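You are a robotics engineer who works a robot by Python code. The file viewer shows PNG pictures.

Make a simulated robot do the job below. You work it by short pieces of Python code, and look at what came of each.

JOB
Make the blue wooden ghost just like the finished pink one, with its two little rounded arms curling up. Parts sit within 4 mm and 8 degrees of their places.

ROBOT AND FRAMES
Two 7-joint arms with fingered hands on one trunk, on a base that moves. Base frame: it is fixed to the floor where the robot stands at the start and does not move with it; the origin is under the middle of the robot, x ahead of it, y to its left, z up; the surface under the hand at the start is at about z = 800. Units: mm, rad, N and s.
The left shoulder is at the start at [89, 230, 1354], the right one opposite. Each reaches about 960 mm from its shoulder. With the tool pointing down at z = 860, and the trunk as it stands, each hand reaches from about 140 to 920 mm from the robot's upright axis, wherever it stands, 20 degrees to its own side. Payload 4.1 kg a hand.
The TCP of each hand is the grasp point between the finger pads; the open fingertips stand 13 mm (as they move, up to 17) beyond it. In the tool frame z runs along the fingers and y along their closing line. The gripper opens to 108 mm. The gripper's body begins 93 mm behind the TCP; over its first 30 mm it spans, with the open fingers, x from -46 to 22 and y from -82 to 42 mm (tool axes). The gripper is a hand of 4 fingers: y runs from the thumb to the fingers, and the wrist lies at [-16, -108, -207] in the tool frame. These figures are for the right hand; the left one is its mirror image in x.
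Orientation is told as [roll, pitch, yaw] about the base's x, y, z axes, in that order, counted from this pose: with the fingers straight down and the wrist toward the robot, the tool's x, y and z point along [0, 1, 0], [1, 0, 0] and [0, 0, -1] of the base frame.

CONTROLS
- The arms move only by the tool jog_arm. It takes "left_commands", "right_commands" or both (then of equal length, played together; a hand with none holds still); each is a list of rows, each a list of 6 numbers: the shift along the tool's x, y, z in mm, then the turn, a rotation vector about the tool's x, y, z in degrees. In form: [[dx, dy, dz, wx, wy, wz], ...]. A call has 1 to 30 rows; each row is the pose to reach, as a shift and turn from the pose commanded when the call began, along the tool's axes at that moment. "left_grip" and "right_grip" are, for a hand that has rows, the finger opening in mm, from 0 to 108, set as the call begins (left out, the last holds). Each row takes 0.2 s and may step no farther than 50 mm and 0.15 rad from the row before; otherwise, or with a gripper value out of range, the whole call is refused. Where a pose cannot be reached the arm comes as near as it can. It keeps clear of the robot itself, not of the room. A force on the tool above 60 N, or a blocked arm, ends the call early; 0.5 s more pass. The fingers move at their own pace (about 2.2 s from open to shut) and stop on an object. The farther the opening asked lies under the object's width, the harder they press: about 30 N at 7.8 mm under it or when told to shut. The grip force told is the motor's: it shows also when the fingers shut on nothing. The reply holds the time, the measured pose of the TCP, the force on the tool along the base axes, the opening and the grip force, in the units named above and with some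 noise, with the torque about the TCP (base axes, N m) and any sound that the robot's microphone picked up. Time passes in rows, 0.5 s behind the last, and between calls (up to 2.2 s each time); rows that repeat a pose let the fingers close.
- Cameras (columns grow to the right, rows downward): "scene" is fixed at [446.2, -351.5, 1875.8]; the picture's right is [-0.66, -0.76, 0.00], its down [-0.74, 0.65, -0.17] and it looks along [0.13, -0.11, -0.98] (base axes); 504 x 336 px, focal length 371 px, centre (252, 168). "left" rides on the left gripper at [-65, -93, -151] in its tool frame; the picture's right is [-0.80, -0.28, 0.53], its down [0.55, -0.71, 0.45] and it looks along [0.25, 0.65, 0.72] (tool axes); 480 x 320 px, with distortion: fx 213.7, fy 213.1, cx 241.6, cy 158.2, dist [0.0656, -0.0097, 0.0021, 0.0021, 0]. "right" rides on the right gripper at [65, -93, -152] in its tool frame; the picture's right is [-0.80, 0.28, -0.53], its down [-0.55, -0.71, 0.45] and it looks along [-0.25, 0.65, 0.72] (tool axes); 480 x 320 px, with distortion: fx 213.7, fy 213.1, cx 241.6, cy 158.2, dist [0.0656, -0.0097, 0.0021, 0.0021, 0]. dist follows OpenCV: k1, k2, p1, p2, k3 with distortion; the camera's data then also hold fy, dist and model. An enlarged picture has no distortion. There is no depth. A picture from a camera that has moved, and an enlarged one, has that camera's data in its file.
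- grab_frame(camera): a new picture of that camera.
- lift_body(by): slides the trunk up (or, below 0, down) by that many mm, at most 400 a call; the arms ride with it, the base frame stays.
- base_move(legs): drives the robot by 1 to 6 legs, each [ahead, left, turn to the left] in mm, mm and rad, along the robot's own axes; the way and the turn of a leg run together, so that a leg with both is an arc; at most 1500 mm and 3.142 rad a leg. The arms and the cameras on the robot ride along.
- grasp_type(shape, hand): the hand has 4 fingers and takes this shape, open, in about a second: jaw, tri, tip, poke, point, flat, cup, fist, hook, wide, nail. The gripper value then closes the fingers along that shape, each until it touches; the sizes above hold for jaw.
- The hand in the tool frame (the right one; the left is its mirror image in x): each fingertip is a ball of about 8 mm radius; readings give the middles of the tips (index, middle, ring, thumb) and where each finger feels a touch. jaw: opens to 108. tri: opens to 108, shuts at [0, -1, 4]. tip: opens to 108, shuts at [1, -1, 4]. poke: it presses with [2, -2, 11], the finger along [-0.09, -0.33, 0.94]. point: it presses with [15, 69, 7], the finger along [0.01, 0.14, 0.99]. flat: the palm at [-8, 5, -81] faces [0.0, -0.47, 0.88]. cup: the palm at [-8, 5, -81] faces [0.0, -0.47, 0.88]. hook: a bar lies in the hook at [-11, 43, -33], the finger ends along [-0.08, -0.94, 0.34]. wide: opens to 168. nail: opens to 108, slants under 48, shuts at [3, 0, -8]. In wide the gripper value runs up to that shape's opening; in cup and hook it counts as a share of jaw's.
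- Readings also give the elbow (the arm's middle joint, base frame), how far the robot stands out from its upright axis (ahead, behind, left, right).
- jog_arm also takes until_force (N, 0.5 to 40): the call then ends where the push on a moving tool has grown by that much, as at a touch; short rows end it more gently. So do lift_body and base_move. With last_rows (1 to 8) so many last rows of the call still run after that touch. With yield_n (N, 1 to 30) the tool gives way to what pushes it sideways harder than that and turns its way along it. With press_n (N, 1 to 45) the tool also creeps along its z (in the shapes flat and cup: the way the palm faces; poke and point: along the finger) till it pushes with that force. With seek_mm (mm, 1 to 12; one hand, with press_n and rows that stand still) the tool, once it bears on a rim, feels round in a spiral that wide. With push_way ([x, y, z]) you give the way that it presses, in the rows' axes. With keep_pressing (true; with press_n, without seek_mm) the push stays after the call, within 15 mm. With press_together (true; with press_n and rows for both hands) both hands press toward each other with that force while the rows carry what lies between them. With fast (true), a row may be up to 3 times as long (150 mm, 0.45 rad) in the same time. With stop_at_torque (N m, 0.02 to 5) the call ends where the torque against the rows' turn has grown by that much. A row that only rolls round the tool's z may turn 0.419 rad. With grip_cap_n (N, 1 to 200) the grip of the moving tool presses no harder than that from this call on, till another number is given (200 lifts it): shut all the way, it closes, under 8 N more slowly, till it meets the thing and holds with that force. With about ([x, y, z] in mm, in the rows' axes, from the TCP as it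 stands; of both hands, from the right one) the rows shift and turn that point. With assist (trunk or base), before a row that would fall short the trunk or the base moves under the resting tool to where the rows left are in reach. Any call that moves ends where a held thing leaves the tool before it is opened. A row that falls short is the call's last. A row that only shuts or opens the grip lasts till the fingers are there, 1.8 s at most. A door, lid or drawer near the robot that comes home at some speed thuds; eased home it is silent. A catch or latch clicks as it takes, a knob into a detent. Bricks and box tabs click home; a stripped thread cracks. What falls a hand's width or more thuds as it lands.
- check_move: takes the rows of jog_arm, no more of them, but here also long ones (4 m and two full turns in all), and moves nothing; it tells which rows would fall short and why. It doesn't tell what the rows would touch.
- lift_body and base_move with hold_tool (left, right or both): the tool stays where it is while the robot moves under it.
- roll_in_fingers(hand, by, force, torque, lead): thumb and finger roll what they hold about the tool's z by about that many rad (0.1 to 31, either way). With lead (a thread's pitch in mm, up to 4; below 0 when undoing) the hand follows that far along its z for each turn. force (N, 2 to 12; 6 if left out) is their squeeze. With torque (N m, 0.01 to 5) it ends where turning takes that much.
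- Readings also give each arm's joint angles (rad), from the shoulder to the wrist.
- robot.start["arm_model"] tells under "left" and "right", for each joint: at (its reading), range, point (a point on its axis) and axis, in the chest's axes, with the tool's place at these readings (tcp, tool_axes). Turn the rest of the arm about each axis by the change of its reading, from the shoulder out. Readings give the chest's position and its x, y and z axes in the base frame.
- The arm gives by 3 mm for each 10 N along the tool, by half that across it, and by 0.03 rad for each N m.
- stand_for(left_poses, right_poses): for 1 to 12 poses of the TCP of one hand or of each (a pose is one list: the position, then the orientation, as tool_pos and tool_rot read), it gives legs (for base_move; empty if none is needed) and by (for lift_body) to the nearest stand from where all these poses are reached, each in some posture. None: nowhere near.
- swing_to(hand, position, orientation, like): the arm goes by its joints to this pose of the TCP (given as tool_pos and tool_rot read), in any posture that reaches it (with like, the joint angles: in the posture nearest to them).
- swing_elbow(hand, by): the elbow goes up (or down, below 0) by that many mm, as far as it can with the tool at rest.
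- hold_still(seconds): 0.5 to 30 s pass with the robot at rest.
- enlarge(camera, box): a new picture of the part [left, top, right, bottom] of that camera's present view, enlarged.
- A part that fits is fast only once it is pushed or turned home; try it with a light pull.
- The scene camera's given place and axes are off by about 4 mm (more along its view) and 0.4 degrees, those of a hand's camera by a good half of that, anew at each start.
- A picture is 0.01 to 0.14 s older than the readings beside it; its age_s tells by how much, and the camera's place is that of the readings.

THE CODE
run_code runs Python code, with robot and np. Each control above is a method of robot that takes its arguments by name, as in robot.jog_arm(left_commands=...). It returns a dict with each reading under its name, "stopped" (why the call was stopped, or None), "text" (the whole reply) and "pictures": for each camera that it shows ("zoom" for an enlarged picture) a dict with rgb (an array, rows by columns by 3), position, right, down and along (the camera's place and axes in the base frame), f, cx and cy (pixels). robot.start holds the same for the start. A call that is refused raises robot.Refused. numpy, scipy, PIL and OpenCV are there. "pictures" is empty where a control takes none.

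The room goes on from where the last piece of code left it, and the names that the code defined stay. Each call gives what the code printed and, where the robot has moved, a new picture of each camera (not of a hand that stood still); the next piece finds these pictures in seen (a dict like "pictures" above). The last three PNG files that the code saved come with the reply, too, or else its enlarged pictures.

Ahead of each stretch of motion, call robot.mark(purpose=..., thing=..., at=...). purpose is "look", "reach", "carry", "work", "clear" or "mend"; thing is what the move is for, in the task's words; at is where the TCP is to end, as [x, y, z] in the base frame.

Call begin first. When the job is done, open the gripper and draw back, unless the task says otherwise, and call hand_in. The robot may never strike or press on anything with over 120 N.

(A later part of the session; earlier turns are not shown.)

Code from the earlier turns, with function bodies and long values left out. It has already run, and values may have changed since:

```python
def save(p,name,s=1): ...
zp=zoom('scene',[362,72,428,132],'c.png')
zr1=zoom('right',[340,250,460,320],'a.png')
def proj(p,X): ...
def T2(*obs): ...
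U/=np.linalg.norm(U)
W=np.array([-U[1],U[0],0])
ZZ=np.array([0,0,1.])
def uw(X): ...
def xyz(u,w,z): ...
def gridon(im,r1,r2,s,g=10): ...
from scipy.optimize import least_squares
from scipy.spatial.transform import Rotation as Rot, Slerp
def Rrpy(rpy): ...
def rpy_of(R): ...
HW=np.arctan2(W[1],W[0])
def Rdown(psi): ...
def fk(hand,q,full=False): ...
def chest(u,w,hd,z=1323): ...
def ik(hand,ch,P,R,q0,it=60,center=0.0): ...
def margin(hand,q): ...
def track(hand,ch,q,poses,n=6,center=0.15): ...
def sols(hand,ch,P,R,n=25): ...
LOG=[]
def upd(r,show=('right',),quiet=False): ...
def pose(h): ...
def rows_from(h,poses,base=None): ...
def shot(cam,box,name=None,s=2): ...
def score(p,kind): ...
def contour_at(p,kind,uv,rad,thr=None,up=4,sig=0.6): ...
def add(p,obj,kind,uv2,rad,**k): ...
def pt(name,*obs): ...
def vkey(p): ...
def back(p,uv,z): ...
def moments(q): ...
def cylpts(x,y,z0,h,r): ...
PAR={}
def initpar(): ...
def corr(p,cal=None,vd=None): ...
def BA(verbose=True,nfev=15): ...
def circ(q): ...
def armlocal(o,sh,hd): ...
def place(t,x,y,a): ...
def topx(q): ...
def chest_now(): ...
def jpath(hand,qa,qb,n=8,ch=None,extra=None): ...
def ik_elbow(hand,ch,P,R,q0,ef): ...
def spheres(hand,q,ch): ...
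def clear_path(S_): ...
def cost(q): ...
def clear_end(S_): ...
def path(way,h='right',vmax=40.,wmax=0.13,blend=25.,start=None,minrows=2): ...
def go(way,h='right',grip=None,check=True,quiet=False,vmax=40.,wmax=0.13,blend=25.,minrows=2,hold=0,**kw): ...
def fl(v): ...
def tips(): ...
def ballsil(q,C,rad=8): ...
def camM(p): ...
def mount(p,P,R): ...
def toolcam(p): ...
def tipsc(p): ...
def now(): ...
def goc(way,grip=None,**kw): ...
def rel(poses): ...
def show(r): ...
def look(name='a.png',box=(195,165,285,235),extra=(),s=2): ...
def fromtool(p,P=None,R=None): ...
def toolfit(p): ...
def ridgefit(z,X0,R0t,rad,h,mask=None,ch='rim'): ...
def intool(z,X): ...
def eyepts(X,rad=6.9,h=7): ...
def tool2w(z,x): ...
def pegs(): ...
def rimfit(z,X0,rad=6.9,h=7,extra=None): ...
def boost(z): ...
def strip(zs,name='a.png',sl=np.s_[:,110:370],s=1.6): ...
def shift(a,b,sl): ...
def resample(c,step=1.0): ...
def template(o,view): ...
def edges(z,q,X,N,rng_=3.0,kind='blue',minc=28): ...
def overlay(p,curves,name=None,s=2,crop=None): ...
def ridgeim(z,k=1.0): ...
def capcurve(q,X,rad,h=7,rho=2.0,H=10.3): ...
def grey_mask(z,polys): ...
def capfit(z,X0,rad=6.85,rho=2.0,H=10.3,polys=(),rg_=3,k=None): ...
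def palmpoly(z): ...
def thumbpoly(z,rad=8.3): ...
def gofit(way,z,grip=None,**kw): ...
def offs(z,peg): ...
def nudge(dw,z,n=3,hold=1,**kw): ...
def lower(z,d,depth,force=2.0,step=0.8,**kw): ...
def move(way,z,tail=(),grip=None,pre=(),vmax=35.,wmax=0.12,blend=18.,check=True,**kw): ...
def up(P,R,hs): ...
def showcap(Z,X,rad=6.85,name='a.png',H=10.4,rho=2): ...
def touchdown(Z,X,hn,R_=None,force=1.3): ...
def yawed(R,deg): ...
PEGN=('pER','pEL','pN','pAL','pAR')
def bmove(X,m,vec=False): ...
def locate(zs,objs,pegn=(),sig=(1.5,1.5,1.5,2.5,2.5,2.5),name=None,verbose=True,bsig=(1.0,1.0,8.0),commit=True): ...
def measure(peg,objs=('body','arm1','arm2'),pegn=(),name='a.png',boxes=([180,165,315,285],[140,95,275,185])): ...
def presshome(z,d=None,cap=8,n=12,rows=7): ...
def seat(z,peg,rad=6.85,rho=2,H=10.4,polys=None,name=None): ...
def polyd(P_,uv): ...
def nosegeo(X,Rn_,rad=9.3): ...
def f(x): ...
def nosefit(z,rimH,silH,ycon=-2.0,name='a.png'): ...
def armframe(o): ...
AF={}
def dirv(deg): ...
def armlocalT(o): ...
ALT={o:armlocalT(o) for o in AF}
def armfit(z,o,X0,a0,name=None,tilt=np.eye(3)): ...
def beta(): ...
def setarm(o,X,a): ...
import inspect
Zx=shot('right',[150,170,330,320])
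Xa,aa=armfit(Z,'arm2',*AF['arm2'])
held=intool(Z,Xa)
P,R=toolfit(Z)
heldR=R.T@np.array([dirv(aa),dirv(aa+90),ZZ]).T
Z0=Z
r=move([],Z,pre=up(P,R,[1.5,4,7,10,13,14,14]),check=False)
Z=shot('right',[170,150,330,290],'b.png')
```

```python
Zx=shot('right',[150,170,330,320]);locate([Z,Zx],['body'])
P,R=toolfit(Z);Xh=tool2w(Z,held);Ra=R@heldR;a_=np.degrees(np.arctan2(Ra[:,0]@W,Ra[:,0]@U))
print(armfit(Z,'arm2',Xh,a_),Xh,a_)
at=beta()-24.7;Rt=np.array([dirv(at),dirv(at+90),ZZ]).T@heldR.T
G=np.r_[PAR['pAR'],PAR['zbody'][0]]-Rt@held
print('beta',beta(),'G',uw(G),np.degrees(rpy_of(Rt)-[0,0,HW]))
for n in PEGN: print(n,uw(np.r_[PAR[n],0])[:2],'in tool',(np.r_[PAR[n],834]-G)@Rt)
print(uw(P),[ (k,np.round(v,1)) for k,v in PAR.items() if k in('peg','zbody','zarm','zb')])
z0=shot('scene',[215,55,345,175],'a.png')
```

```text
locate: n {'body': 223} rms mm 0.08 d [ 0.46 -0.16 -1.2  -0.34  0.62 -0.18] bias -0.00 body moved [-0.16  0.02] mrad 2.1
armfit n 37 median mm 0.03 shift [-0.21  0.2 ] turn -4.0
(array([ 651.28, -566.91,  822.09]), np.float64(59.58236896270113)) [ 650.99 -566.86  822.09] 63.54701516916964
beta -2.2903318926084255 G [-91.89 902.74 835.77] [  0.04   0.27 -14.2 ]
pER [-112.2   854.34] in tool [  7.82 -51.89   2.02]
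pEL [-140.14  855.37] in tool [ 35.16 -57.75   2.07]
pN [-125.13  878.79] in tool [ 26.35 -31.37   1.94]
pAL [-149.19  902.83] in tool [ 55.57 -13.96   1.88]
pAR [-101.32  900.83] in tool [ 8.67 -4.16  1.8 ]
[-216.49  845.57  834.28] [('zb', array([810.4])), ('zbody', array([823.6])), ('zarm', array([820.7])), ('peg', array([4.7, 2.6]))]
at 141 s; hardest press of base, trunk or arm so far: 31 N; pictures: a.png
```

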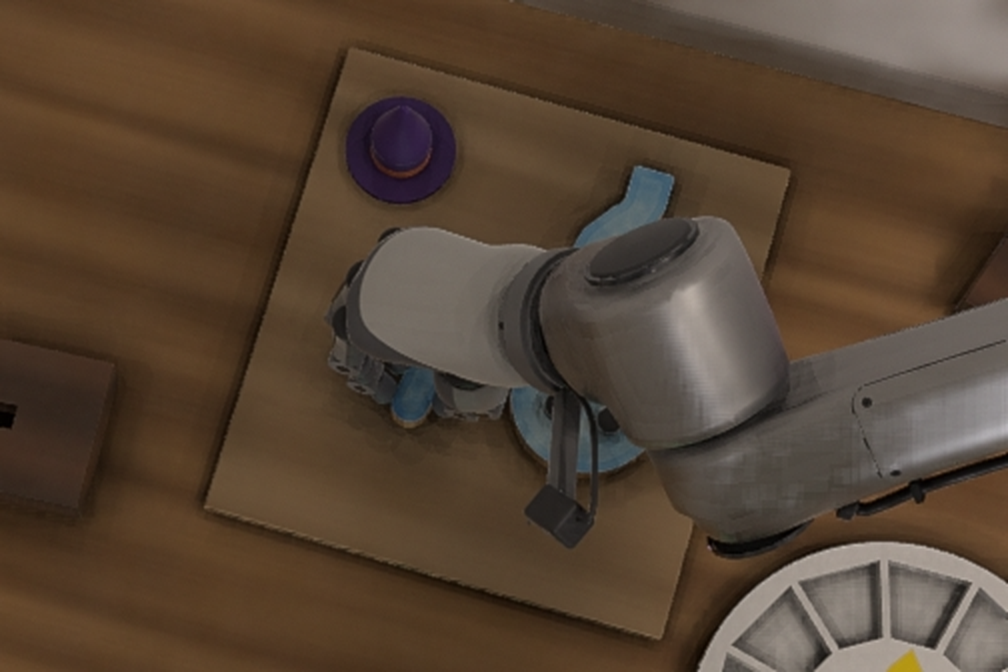

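```python
import cv2
from PIL import Image
a=boost(Z0)['rgb'];b=boost(Z)['rgb'];print(a.shape)
s=a.shape[1]/960
crop=lambda im:cv2.resize(im[int(170*s):int(350*s),int(280*s):int(540*s)],None,fx=3.5/s,fy=3.5/s,interpolation=cv2.INTER_CUBIC)
Image.fromarray(np.vstack([crop(a),crop(b)])).save('a.png')
ga=cv2.cvtColor(a,cv2.COLOR_RGB2GRAY);gb=cv2.cvtColor(b,cv2.COLOR_RGB2GRAY)
pts=np.float32([[335,215],[360,197],[330,250],[370,298],[420,218],[470,255],[485,285],[400,250],[450,270],[400,195],[480,245],[380,315]])*s
p1,st,er=cv2.calcOpticalFlowPyrLK(ga,gb,pts.reshape(-1,1,2),None,winSize=(15,15),maxLevel=1)
print(np.c_[pts/s,(p1[:,0]-pts)/s*0.148].round(2))
```

```text
(320, 480, 3)
[[335.   215.    -0.02  -0.18]
 [360.   197.    -0.23  -0.06]
 [330.   250.     0.12  -0.01]
 [370.   298.    -0.17  -0.17]
 [420.   218.     0.05   0.1 ]
 [470.   255.    -0.29   0.23]
 [485.   285.    -0.36  -0.08]
 [400.   250.    -0.7   -0.15]
 [450.   270.    -2.27  -0.96]
 [400.   195.    -0.52  -0.57]
 [480.   245.     0.44   0.3 ]
 [380.   315.     0.21   0.05]]
at 141 s; hardest press of base, trunk or arm so far: 31 N; pictures: a.png
```

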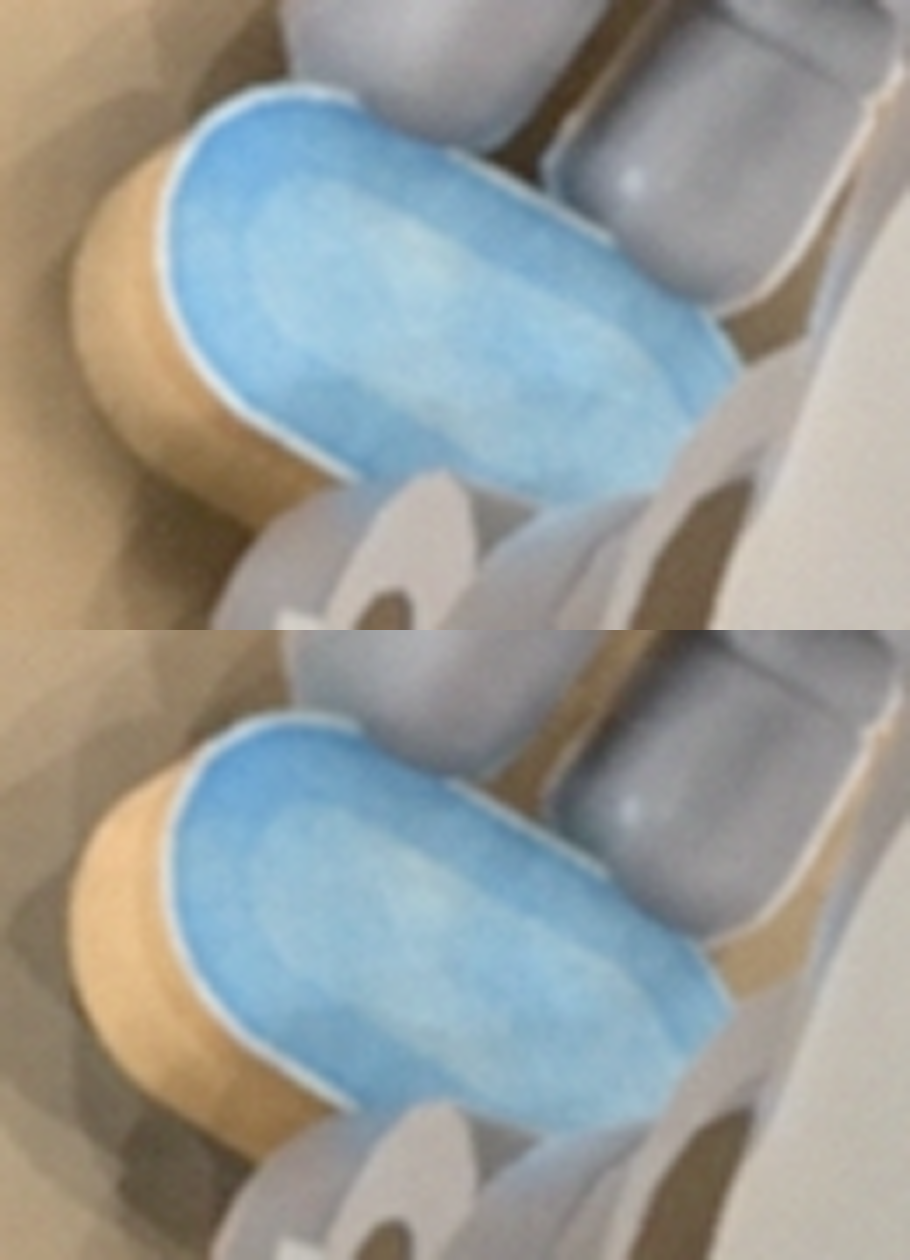

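```python
P,R=toolfit(Z)
heldR=R.T@np.array([dirv(62.3),dirv(152.3),ZZ]).T
held=intool(Z,tool2w(Z,held)+0.5*(np.array([651.28,-566.91,822.09])-Xh))
Rt=np.array([dirv(at),dirv(at+90),ZZ]).T@heldR.T
G=np.r_[PAR['pAR'],PAR['zbody'][0]]-Rt@held
robot.mark(purpose='carry',thing='ghost arm',at=fl(G))
Rm=lambda f:Slerp([0,1],Rot.from_matrix(np.array([R,Rt])))(f).as_matrix()
r=move([(P+[0,0,28],Rm(0.08)),(G+[0,0,27],Rm(0.95)),(G+[0,0,14],Rt)],Z,tail=up(G,Rt,[11.5,10,9.5]),vmax=25.,wmax=0.11,blend=14.)
print(r['right_fingertips'],r.get('right_touch'))
Z=shot('right',[170,150,330,290],'b.png')
```

```text
t 145.4 stopped: None
  right uwz [-91.41 901.97 844.8 ] rp [0.11 0.34] psi -13.3 F [-0.28 -0.05  0.1 ] M [ 0.   -0.01 -0.02] w 16.0 gf 2.3
   q [ 0.89  1.11 -1.38  2.18  0.63 -1.74  2.37] elb [ 220.  880. 1138.]
  extra {'right_touch': [[8.6, 6.8, 3.7], [-9.2, 8.0, 5.4], None, [-1.1, -12.4, 3.9]], "right joints allow a turn about the tool's z of": [0.698, -2.094], 'hardest press of base, trunk or arm so far': '31 N', 'stops so far': 2}
   cam-tool uwz [-90.6  900.69 845.04] rp [-0.07  0.33] psi -13.28 tips [9.2, 13.7, 4.3] [-0.8, -19.9, 3.4]
[[9.2, 13.7, 4.3], [-8.2, 14.5, 5.3], [-26.2, -7.3, -64.5], [-0.8, -19.9, 3.4]] [[8.6, 6.8, 3.7], [-9.2, 8.0, 5.4], None, [-1.1, -12.4, 3.9]]
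at 145 s; hardest press of base, trunk or arm so far: 31 N; pictures: scene, right, b.png
```

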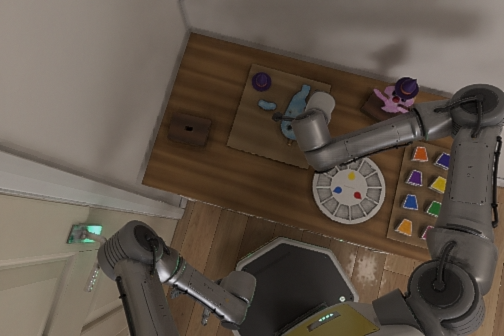

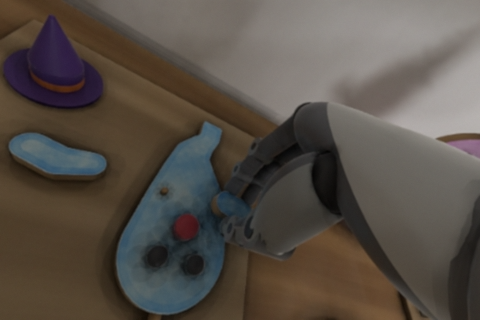

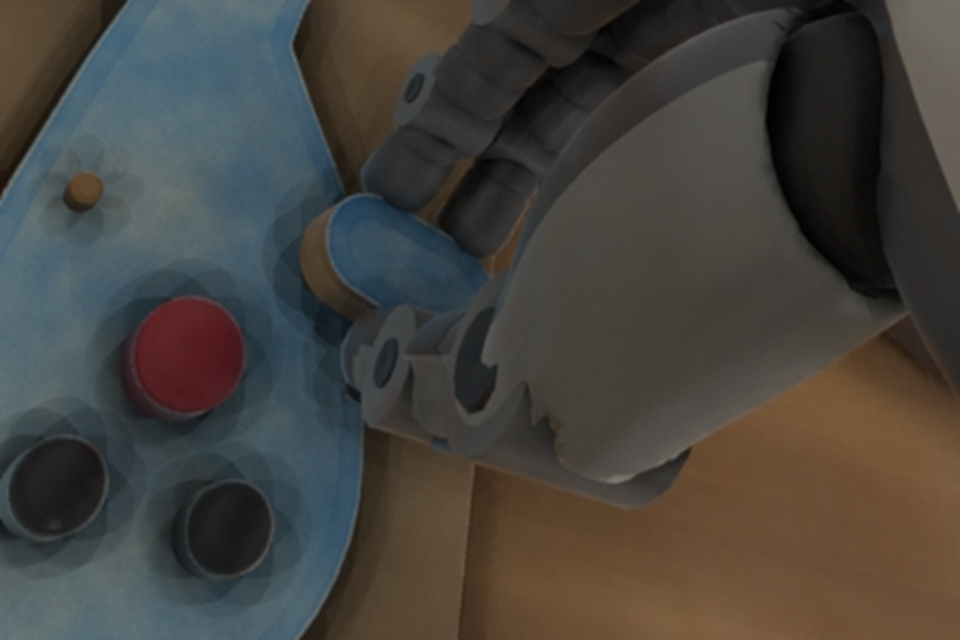

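```python
Z,d=measure('pAR',objs=('body','arm1'),pegn=('pAL',),boxes=([125,170,275,290],[110,110,260,220],[100,225,245,320],[0,115,130,205]))
P,R=toolfit(Z);Xh=tool2w(Z,held);Ra=R@heldR;a_=np.degrees(np.arctan2(Ra[:,0]@W,Ra[:,0]@U))
Zb=shot('right',[190,175,280,235]);X2,a2=armfit(Zb,'arm2',Xh,a_,'b.png');print(a_,a2,beta()-24.7)
```

```text
locate: n {'body': 558, 'arm1': 148} rms mm 0.13 d [ 0.41 -3.47  0.74 -1.42  3.48  3.72] bias -0.22 body moved [-0.28  0.21] mrad -8.1
held - peg top (u,w,z) [1.39 1.03 5.92]
armfit n 35 median mm 0.03 shift [-0.02  0.17] turn -2.6
-27.597294188103238 -30.203469055776168 -27.456366484164743
at 145 s; hardest press of base, trunk or arm so far: 31 N; pictures: a.png, b.png
```

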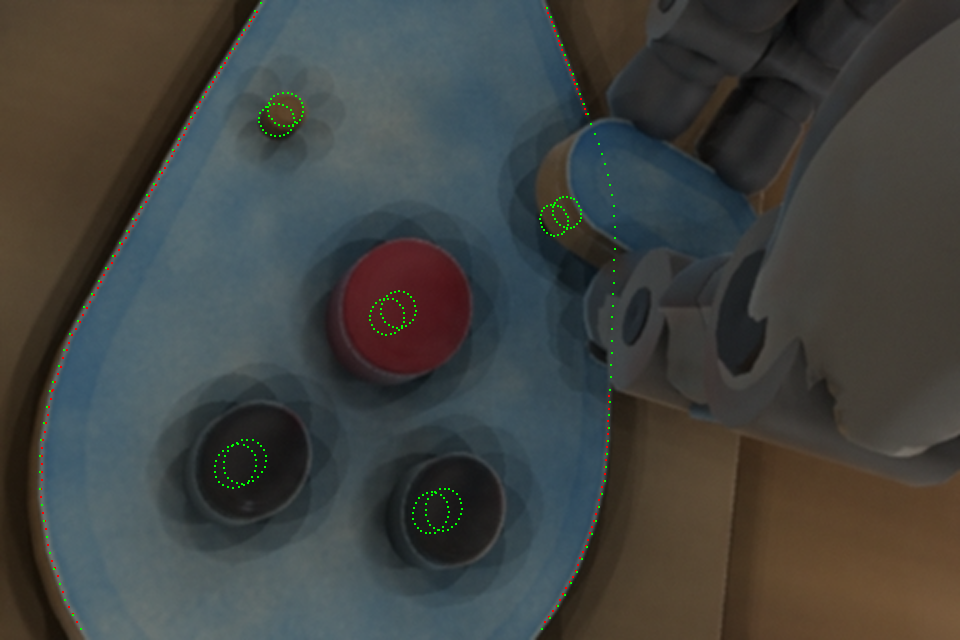

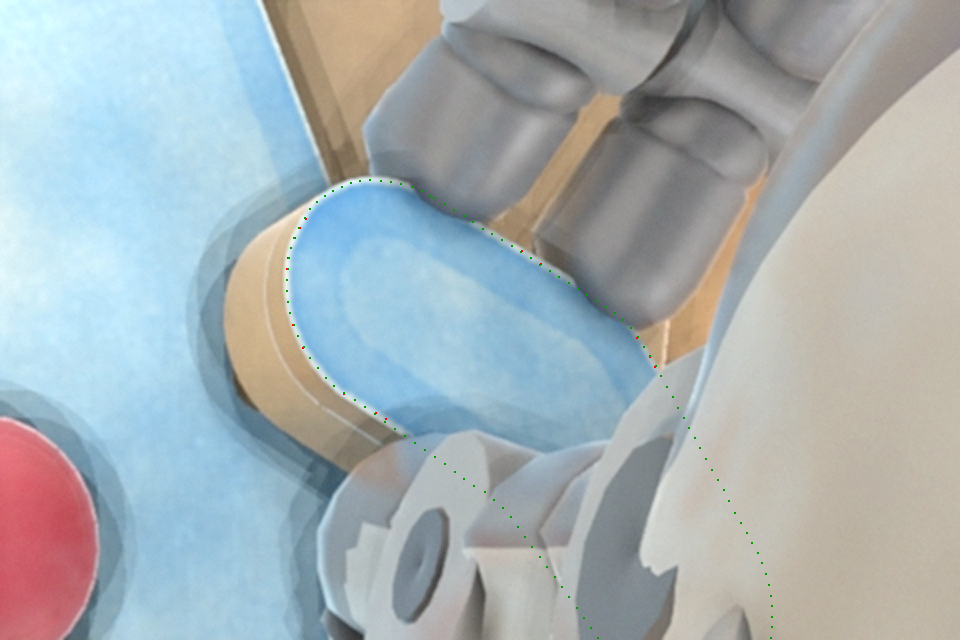

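```python
P,R=toolfit(Z)
held=intool(Z,X2);heldR=R.T@np.array([dirv(a2+0.7),dirv(a2+90.7),ZZ]).T
at=beta()-24.7
Rt=np.array([dirv(at),dirv(at+90),ZZ]).T@heldR.T
G=np.r_[PAR['pAR'],PAR['zbody'][0]]-Rt@held
print(uw(P),uw(G))
r=move([],Z,pre=[((P+G+[0,0,9])/2,Slerp([0,1],Rot.from_matrix(np.array([R,Rt])))(0.5).as_matrix())]+up(G,Rt,[8,7,6.2,5.4,4.6,3.8,3.0,2.2,1.4,0.6,-0.2,-1.0]),check=False,until_force=1.6)
print(r['right_fingertips'],r.get('right_touch'))
Z,d=measure('pAR',objs=('body','arm1'),pegn=('pAL',),boxes=([125,170,275,290],[110,110,260,220],[100,225,245,320],[0,115,130,205]))
P,R=toolfit(Z);Xh=tool2w(Z,held);Ra=R@heldR;a_=np.degrees(np.arctan2(Ra[:,0]@W,Ra[:,0]@U))
Zb=shot('right',[190,175,280,235]);X2,a2=armfit(Zb,'arm2',Xh,a_,'b.png');print(a_,a2,beta()-24.7)
```

```text
[-90.75 903.79 846.45] [-92.19 902.92 835.79]
t 147.8 stopped: stopped in row 9 (right hand): the force on the tool changed by as much as was asked; the commanded pose now lies on the row's line, as far along as the tool got
  right uwz [-91.92 901.59 836.9 ] rp [0.   0.57] psi -11.4 F [0.64 0.05 0.1 ] M [-0.01 -0.   -0.04] w 16.0 gf 2.4
   q [ 0.88  1.11 -1.4   2.17  0.6  -1.71  2.34] elb [ 221.  879. 1134.]
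  extra {'right_touch': [[9.3, 6.7, 4.1], [-8.6, 7.2, 5.1], None, [-0.4, -13.2, 2.5]], "right joints allow a turn about the tool's z of": [0.698, -2.094], 'hardest press of base, trunk or arm so far': '31 N', 'stops so far': 2, 'stopped in row 9 (right hand)': "the force on the tool changed by as much as was asked; the commanded pose now lies on the row's line, as far along as the tool got"}
   cam-tool uwz [-92.43 902.9  838.61] rp [-0.01  0.44] psi -11.24 tips [9.2, 13.7, 4.3] [-0.8, -19.9, 3.4]
[[9.2, 13.7, 4.3], [-8.2, 14.5, 5.3], [-26.2, -7.3, -64.5], [-0.8, -19.9, 3.4]] [[9.3, 6.7, 4.1], [-8.6, 7.2, 5.1], None, [-0.4, -13.2, 2.5]]
locate: n {'body': 538, 'arm1': 163} rms mm 0.13 d [-0.22 -1.11  0.07 -3.44  4.05  3.36] bias -0.21 body moved [-0.7   0.24] mrad 2.9
held - peg top (u,w,z) [ 0.65  0.04 -1.45]
armfit n 32 median mm 0.11 shift [1.44 0.82] turn -6.7
-27.52232006220767 -34.23445527322198 -27.29126826101044
at 148 s; hardest press of base, trunk or arm so far: 31 N; pictures: scene, right, a.png, b.png
```

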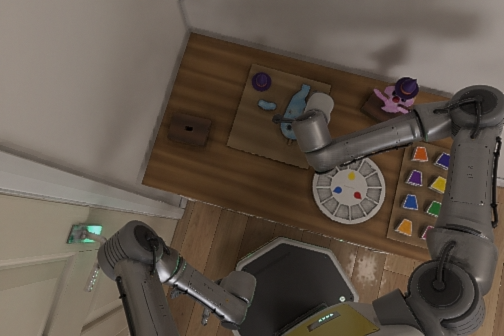

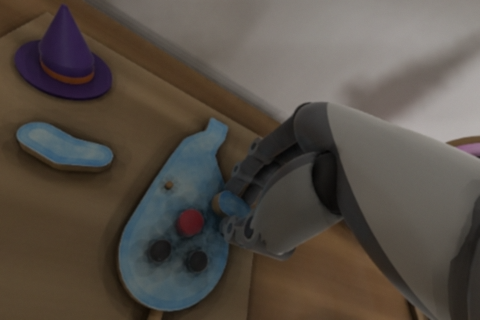

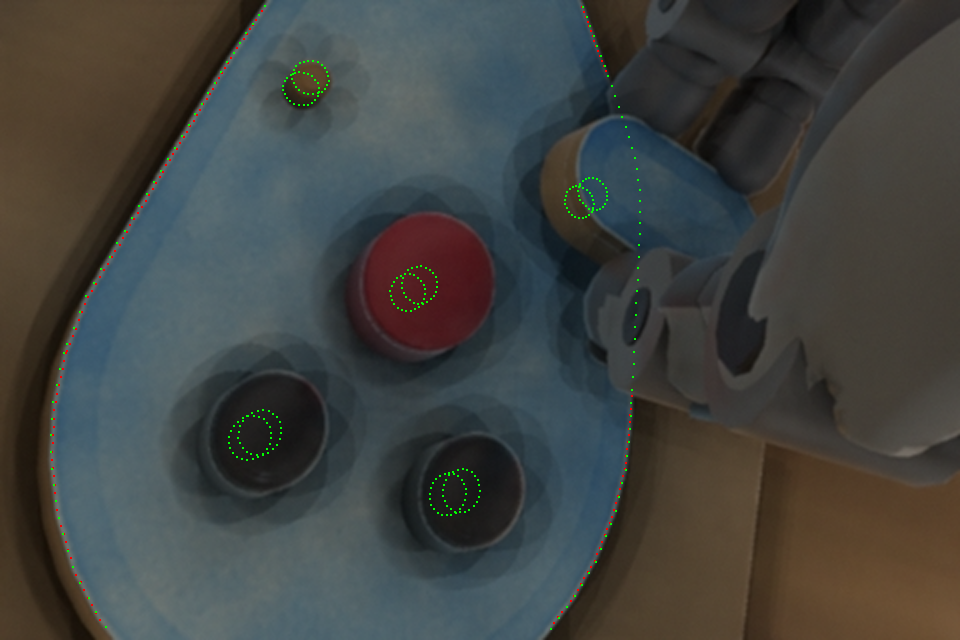

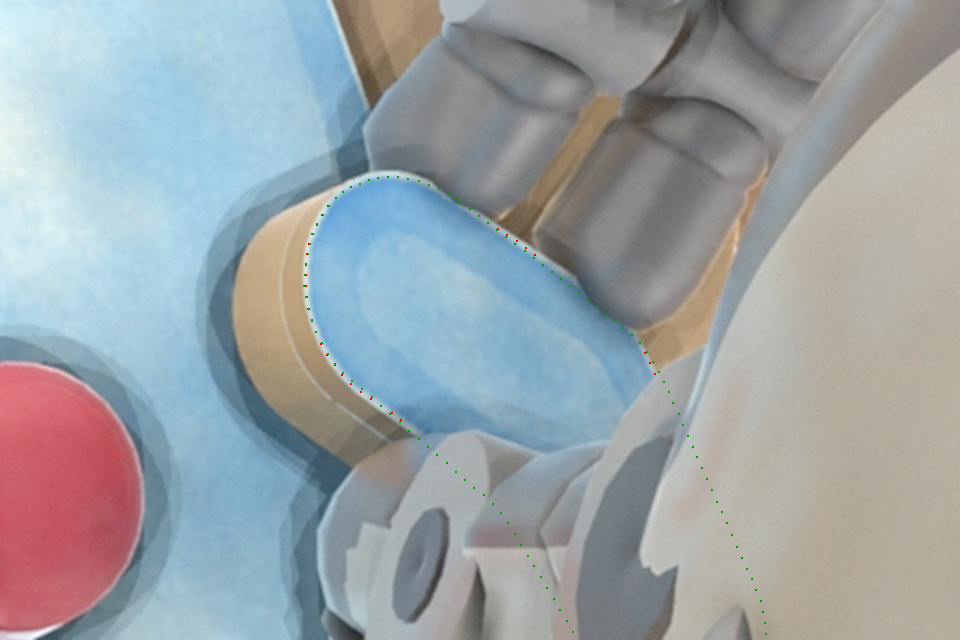

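```python
for k,v in list(globals().items()):
    if isinstance(v,dict) and 'rgb' in v: print(k,v.get('cam'),uw(np.array(v['position'])).round(),round(v['f']),end=' | ')
    elif isinstance(v,(list,dict)) and len(v) and all(isinstance(q,dict) and 'rgb' in q for q in (v.values() if isinstance(v,dict) else v)): print('[',k,len(v),']',end=' | ')
print()
print(ALT['arm2'][0][::6].round(1))
Zc=shot('right',[200,180,260,225]);q=corr(Zc)
pg=cylpts(*PAR['pAR'],PAR['zbody'][0],*PAR['peg'])
overlay(boost(Zc),[(proj(q,pg[::2]),(255,0,0))],'a.png',2)
```

```text
[ seen 3 ] | z1 right [-137.  760.  970.] 499 | z2 None [-168.  543. 1876.] 1663 | z3 None [-168.  543. 1876.] 2079 | z right [-196.  697.  972.] 984 | zb scene [-168.  543. 1876.] 1782 | za scene [-168.  543. 1876.] 2268 | zp scene [-168.  543. 1876.] 2079 | zl1 None [-346.  326. 1190.] 925 | zl2 None [-346.  326. 1190.] 572 | zr None [ -33.  462. 1198.] 1002 | zr1 right [ -33.  462. 1198.] 925 | zr2 right [ -33.  462. 1198.] 572 | zl None [-346.  326. 1190.] 1002 | S None [-168.  543. 1876.] 371 | zs scene [-168.  543. 1876.] 2751 | zrb right [ -33.  462. 1198.] 1370 | zlb left [-346.  326. 1190.] 1253 | zw None [-168.  543. 1876.] 371 | zh None [-168.  543. 1876.] 1386 | za1 None [-168.  543. 1876.] 2654 | zh2 None [-346.  326. 1190.] 406 | q right [-126.  760. 1016.] 532 | zbase None [-168.  543. 1876.] 1439 | zf None [-168.  543. 1876.] 1439 | zf2 None [ -33.  462. 1198.] 370 | [ SC 8 ] | R1a right [ 115.  739. 1200.] 855 | R1b right [ 115.  739. 1200.] 863 | L1a left [-211.  662. 1219.] 634 | R1c right [ 115.  739. 1200.] 1150 | L1b left [-211.  662. 1219.] 1161 | L1c left [-211.  662. 1219.] 1054 | R1d right [ 115.  739. 1200.] 1164 | R1w right [ 115.  739. 1200.] 447 | p right [-196.  697.  972.] 603 | q2 scene [-166.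  540. 1878.] 3282 | zh3 None [-168.  543. 1876.] 1386 | R2a right [-191.  697. 1053.] 1146 | R2b right [-191.  697. 1053.] 789 | R2c right [-191.  697. 1053.] 824 | R3 right [-193.  700.  992.] 767 | R3b right [-193.  700.  992.] 709 | R3c right [-193.  700.  992.] 659 | R4b right [-196.  697.  972.] 715 | R4c right [-196.  697.  972.] 603 | Z4 right [-196.  697.  972.] 984 | H1 right [-126.  760. 1015.] 984 | H1w right [-67. 743. 994.] 690 | Z5 right [-194.  697.  987.] 984 | zsN None [-168.  543. 1876.] 2268 | Z6 right [-198.  696.  968.] 984 | Z7 right [-197.  696.  963.] 984 | Z8a right [-196.  696.  961.] 984 | Z8 right [-196.  695.  961.] 984 | Z9 right [-197.  697.  979.] 984 | zn right [-197.  697.  979.] 1378 | Z10 right [-188.  690.  961.] 984 | Z11 right [-189.  690.  956.] 984 | Za right [-189.  691.  956.] 1530 | Zb right [-174.  825.  991.] 1144 | Zc right [-188.  691.  960.] 1530 | Zw right [-188.  691.  960.] 714 | H1x right [-67. 743. 994.] 684 | H1p right [-67. 743. 994.] 1251 | H2w right [-72. 743. 977.] 688 | H2x right [-72. 743. 977.] 688 | Hz right [-126.  760. 1015.] 532 | H3 right [-43. 799. 969.] 1530 | H4 right [-41. 800. 965.] 1530 | Hx right [-135.  740.  984.] 761 | Z right [-174.  825.  991.] 584 | Zx right [-143.  761.  985.] 472 | Zg right [-115.  787.  972.] 984 | H5 right [-39. 800. 966.] 1530 | Zt right [-39. 801. 978.] 984 | zsn scene [-168.  543. 1876.] 2494 | qS scene [-167.  540. 1879.] 2494 | H6 right [-46. 769. 951.] 1530 | H7 right [-48. 769. 951.] 1530 | H8 right [-48. 769. 949.] 1530 | H9 right [-48. 769. 952.] 1530 | z0 scene [-168.  543. 1876.] 1039 | Z0 right [-142.  762.  973.] 499 | 
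[[-3.   9.1 10.3]
 [-7.6  5.9 10.3]
 [-9.7  0.8 10.3]
 [-8.4 -4.7 10.3]
 [-4.7 -8.4 10.3]
 [ 0.8 -9.6 10.3]
 [ 6.6 -8.4 10.3]
 [12.4 -7.2 10.3]
 [18.2 -6.4 10.3]
 [23.9 -7.3 10.3]
 [29.5 -8.2 10.3]
 [35.2 -8.7 10.3]
 [40.3 -6.1 10.3]
 [42.7 -1.2 10.3]
 [41.7  4.1 10.3]
 [38.2  7.7 10.3]
 [32.9  9.7 10.3]
 [27.4 11.6 10.3]
 [22.  13.4 10.3]
 [16.4 14.6 10.3]
 [10.7 13.2 10.3]
 [ 5.  11.5 10.3]
 [-0.7  9.8 10.3]]
at 148 s; hardest press of base, trunk or arm so far: 31 N; pictures: a.png
```

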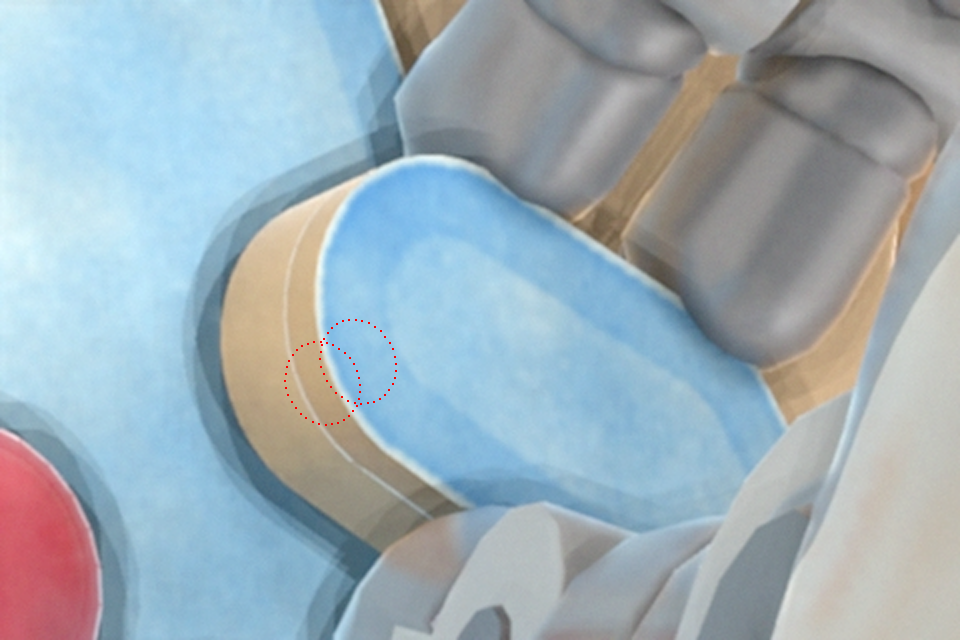

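```python
def armfit6(z,o,X0,a0,zfix,name=None,sz=0.05):
    q=corr(z);x=np.zeros(6);T,N0=ALT[o];B=T*[1,1,0]
    def geo(x):
        Ra=np.array([dirv(a0+x[3]),dirv(a0+x[3]+90),ZZ]).T@Rot.from_rotvec(np.radians([x[4],x[5],0])).as_matrix();c=np.r_[X0[:2],zfix]+x[:3]
        return T@Ra.T+c,B@Ra.T+c,N0@Ra.T
    def nres(X,N,uv):
        u=proj(q,X);t=proj(q,X+np.cross(ZZ,N)*0.1)-u;t/=np.linalg.norm(t,axis=1)[:,None]
        return ((uv-u)*np.c_[t[:,1],-t[:,0]]).sum(1)*190/q['f']/0.12
    for rg_ in (2.5,1.2,0.7):
        Xt,Xb,N=geo(x);uv,ix=edges(z,q,Xt,N,rg_)
        vis=np.where(((q['position']-Xb)*N).sum(1)>5)[0];uvb,ib=edges(z,q,Xb[vis],-N[vis],rg_,minc=20);ib=vis[ib]
        def f(x):
            Xt,Xb,N=geo(x);return np.r_[nres(Xt[ix],N[ix],uv),nres(Xb[ib],N[ib],uvb),x[2]/sz,x[3]/6,x[4]/5,x[5]/8]
        s=least_squares(f,x,loss='cauchy',f_scale=1.5 if rg_<2 else 5);x=s.x
    print('n',len(ix),len(ib),'med %.2f'%(np.median(np.abs(s.fun))*.12),'chord %.1f roll %.1f pitch(far end down) %.1f'%(a0+x[3],x[4],x[5]))
    Xt,Xb,N=geo(x)
    if name: overlay(boost(z),[(uv,(255,0,0)),(uvb,(255,0,0)),(proj(q,Xt),(0,160,0)),(proj(q,Xb),(0,0,200))],name,2)
    return np.r_[X0[:2],zfix]+x[:3],a0+x[3],x[4:]
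Zd=shot('right',[200,180,266,224])
for zf_ in (828.3,827.3):
    Xq,aq,tq=armfit6(Zd,'arm2',Xh,-27,zf_,'a.png');print(zf_,'centre - peg',uw(Xq-np.r_[PAR['pAR'],828.3]))
```

```text
n 35 29 med 0.05 chord -24.4 roll -2.7 pitch(far end down) 7.1
828.3 centre - peg [-0.41  0.14  0.01]
n 34 30 med 0.05 chord -23.3 roll -2.7 pitch(far end down) 7.3
827.3 centre - peg [-0.06  0.57 -0.99]
at 148 s; hardest press of base, trunk or arm so far: 31 N; pictures: a.png
```

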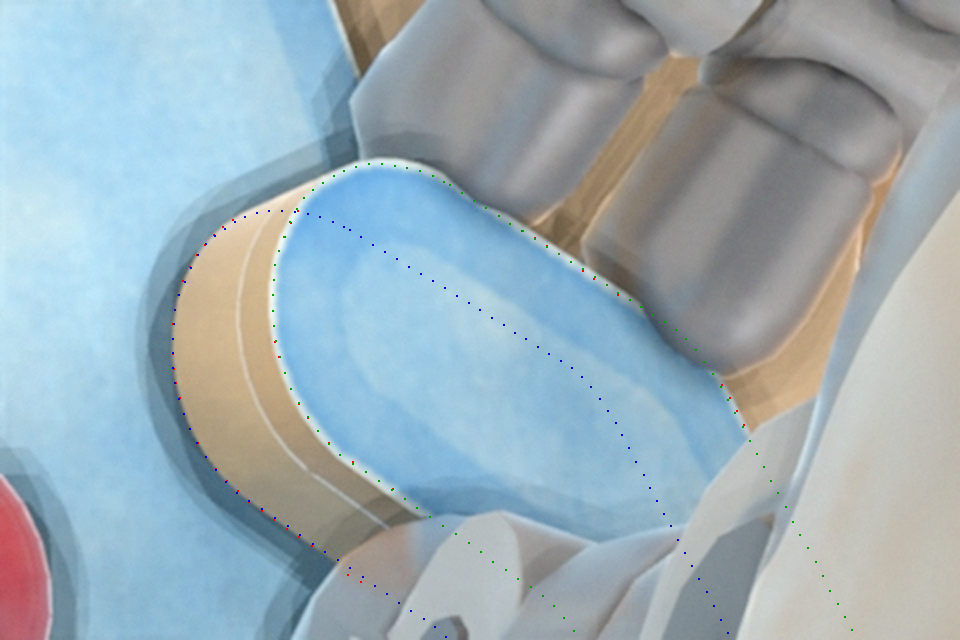

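```python
ims=[np.asarray(boost(globals()[k])['rgb']) for k in ('R1a','R1b','R1c','R1d','L1a','L1b')]
ims=[cv2.resize(i,(480,320)) for i in ims]
Image.fromarray(np.vstack([np.hstack(ims[:2]),np.hstack(ims[2:4]),np.hstack(ims[4:])])).save('a.png')
print([k for k in PAR]);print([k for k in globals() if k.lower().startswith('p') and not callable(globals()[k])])
```

```text
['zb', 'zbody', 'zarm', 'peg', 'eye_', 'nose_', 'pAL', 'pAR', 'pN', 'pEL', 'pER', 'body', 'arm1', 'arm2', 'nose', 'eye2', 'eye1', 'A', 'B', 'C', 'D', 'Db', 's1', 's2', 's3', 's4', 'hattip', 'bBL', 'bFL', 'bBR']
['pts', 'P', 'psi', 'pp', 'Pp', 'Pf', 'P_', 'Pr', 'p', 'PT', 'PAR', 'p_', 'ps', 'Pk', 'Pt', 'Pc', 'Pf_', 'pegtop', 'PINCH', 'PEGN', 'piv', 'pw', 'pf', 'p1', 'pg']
at 148 s; hardest press of base, trunk or arm so far: 31 N; pictures: a.png
```

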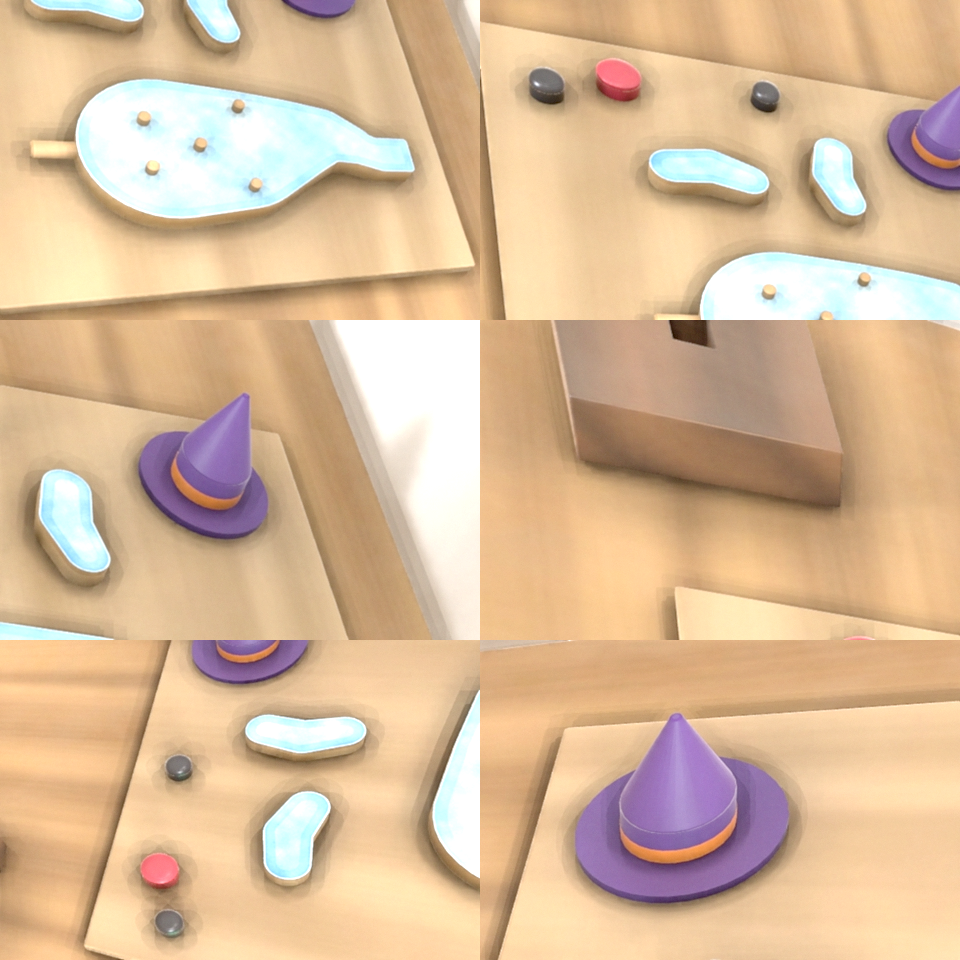

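```python
ks=('zr1','zr2','zl1','zl2','zrb','zlb','zp','zs')
ims=[cv2.resize(np.asarray(globals()[k]['rgb']).astype(np.uint8),(480,320)) for k in ks]
Image.fromarray(np.vstack([np.hstack(ims[i:i+2]) for i in range(0,8,2)])).save('a.png')
zpk=shot('right',[410,110,480,200],'b.png')
zpk2=shot('scene',[362,70,432,125],'c.png')
```

```text
at 148 s; hardest press of base, trunk or arm so far: 31 N; pictures: a.png, b.png, c.png
```

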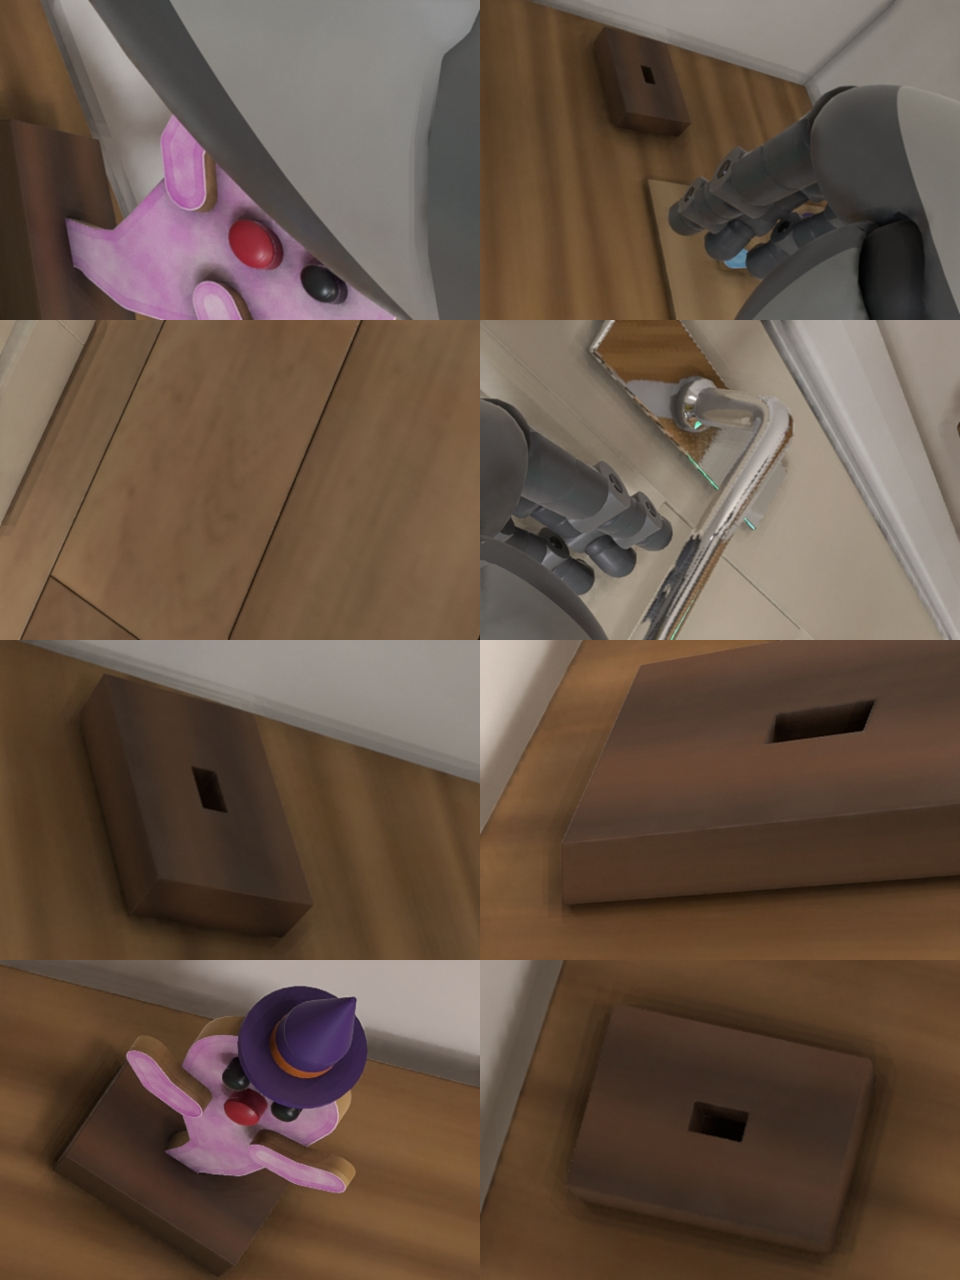

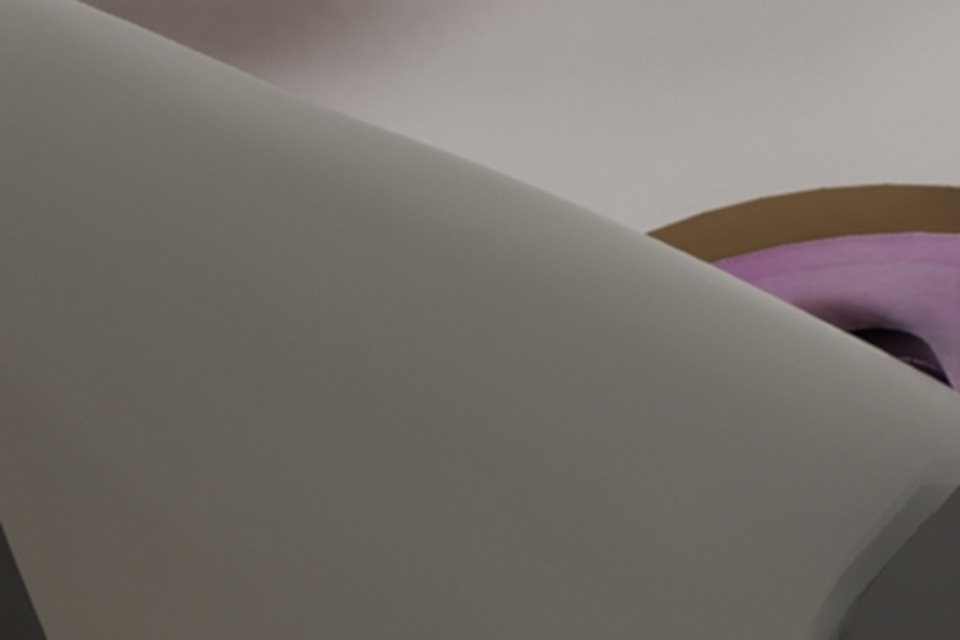

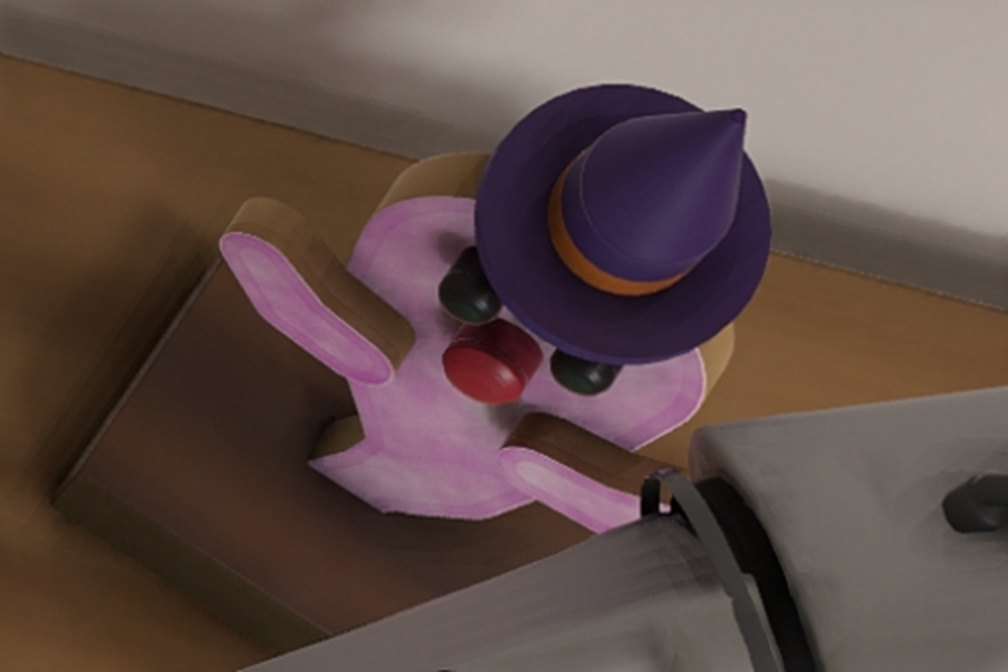

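```python
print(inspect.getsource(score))
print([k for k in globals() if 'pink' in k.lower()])
save(zr1,'a.png',2);save(zp,'b.png',2)
print(zr1['rgb'].shape,zp['rgb'].shape,zp.get('cam'))
```

```text
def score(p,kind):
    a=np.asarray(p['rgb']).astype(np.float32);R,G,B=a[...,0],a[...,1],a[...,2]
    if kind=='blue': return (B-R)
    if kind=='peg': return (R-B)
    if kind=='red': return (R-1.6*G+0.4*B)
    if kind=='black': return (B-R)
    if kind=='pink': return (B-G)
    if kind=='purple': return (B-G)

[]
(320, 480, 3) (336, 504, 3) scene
at 148 s; hardest press of base, trunk or arm so far: 31 N; pictures: a.png, b.png
```

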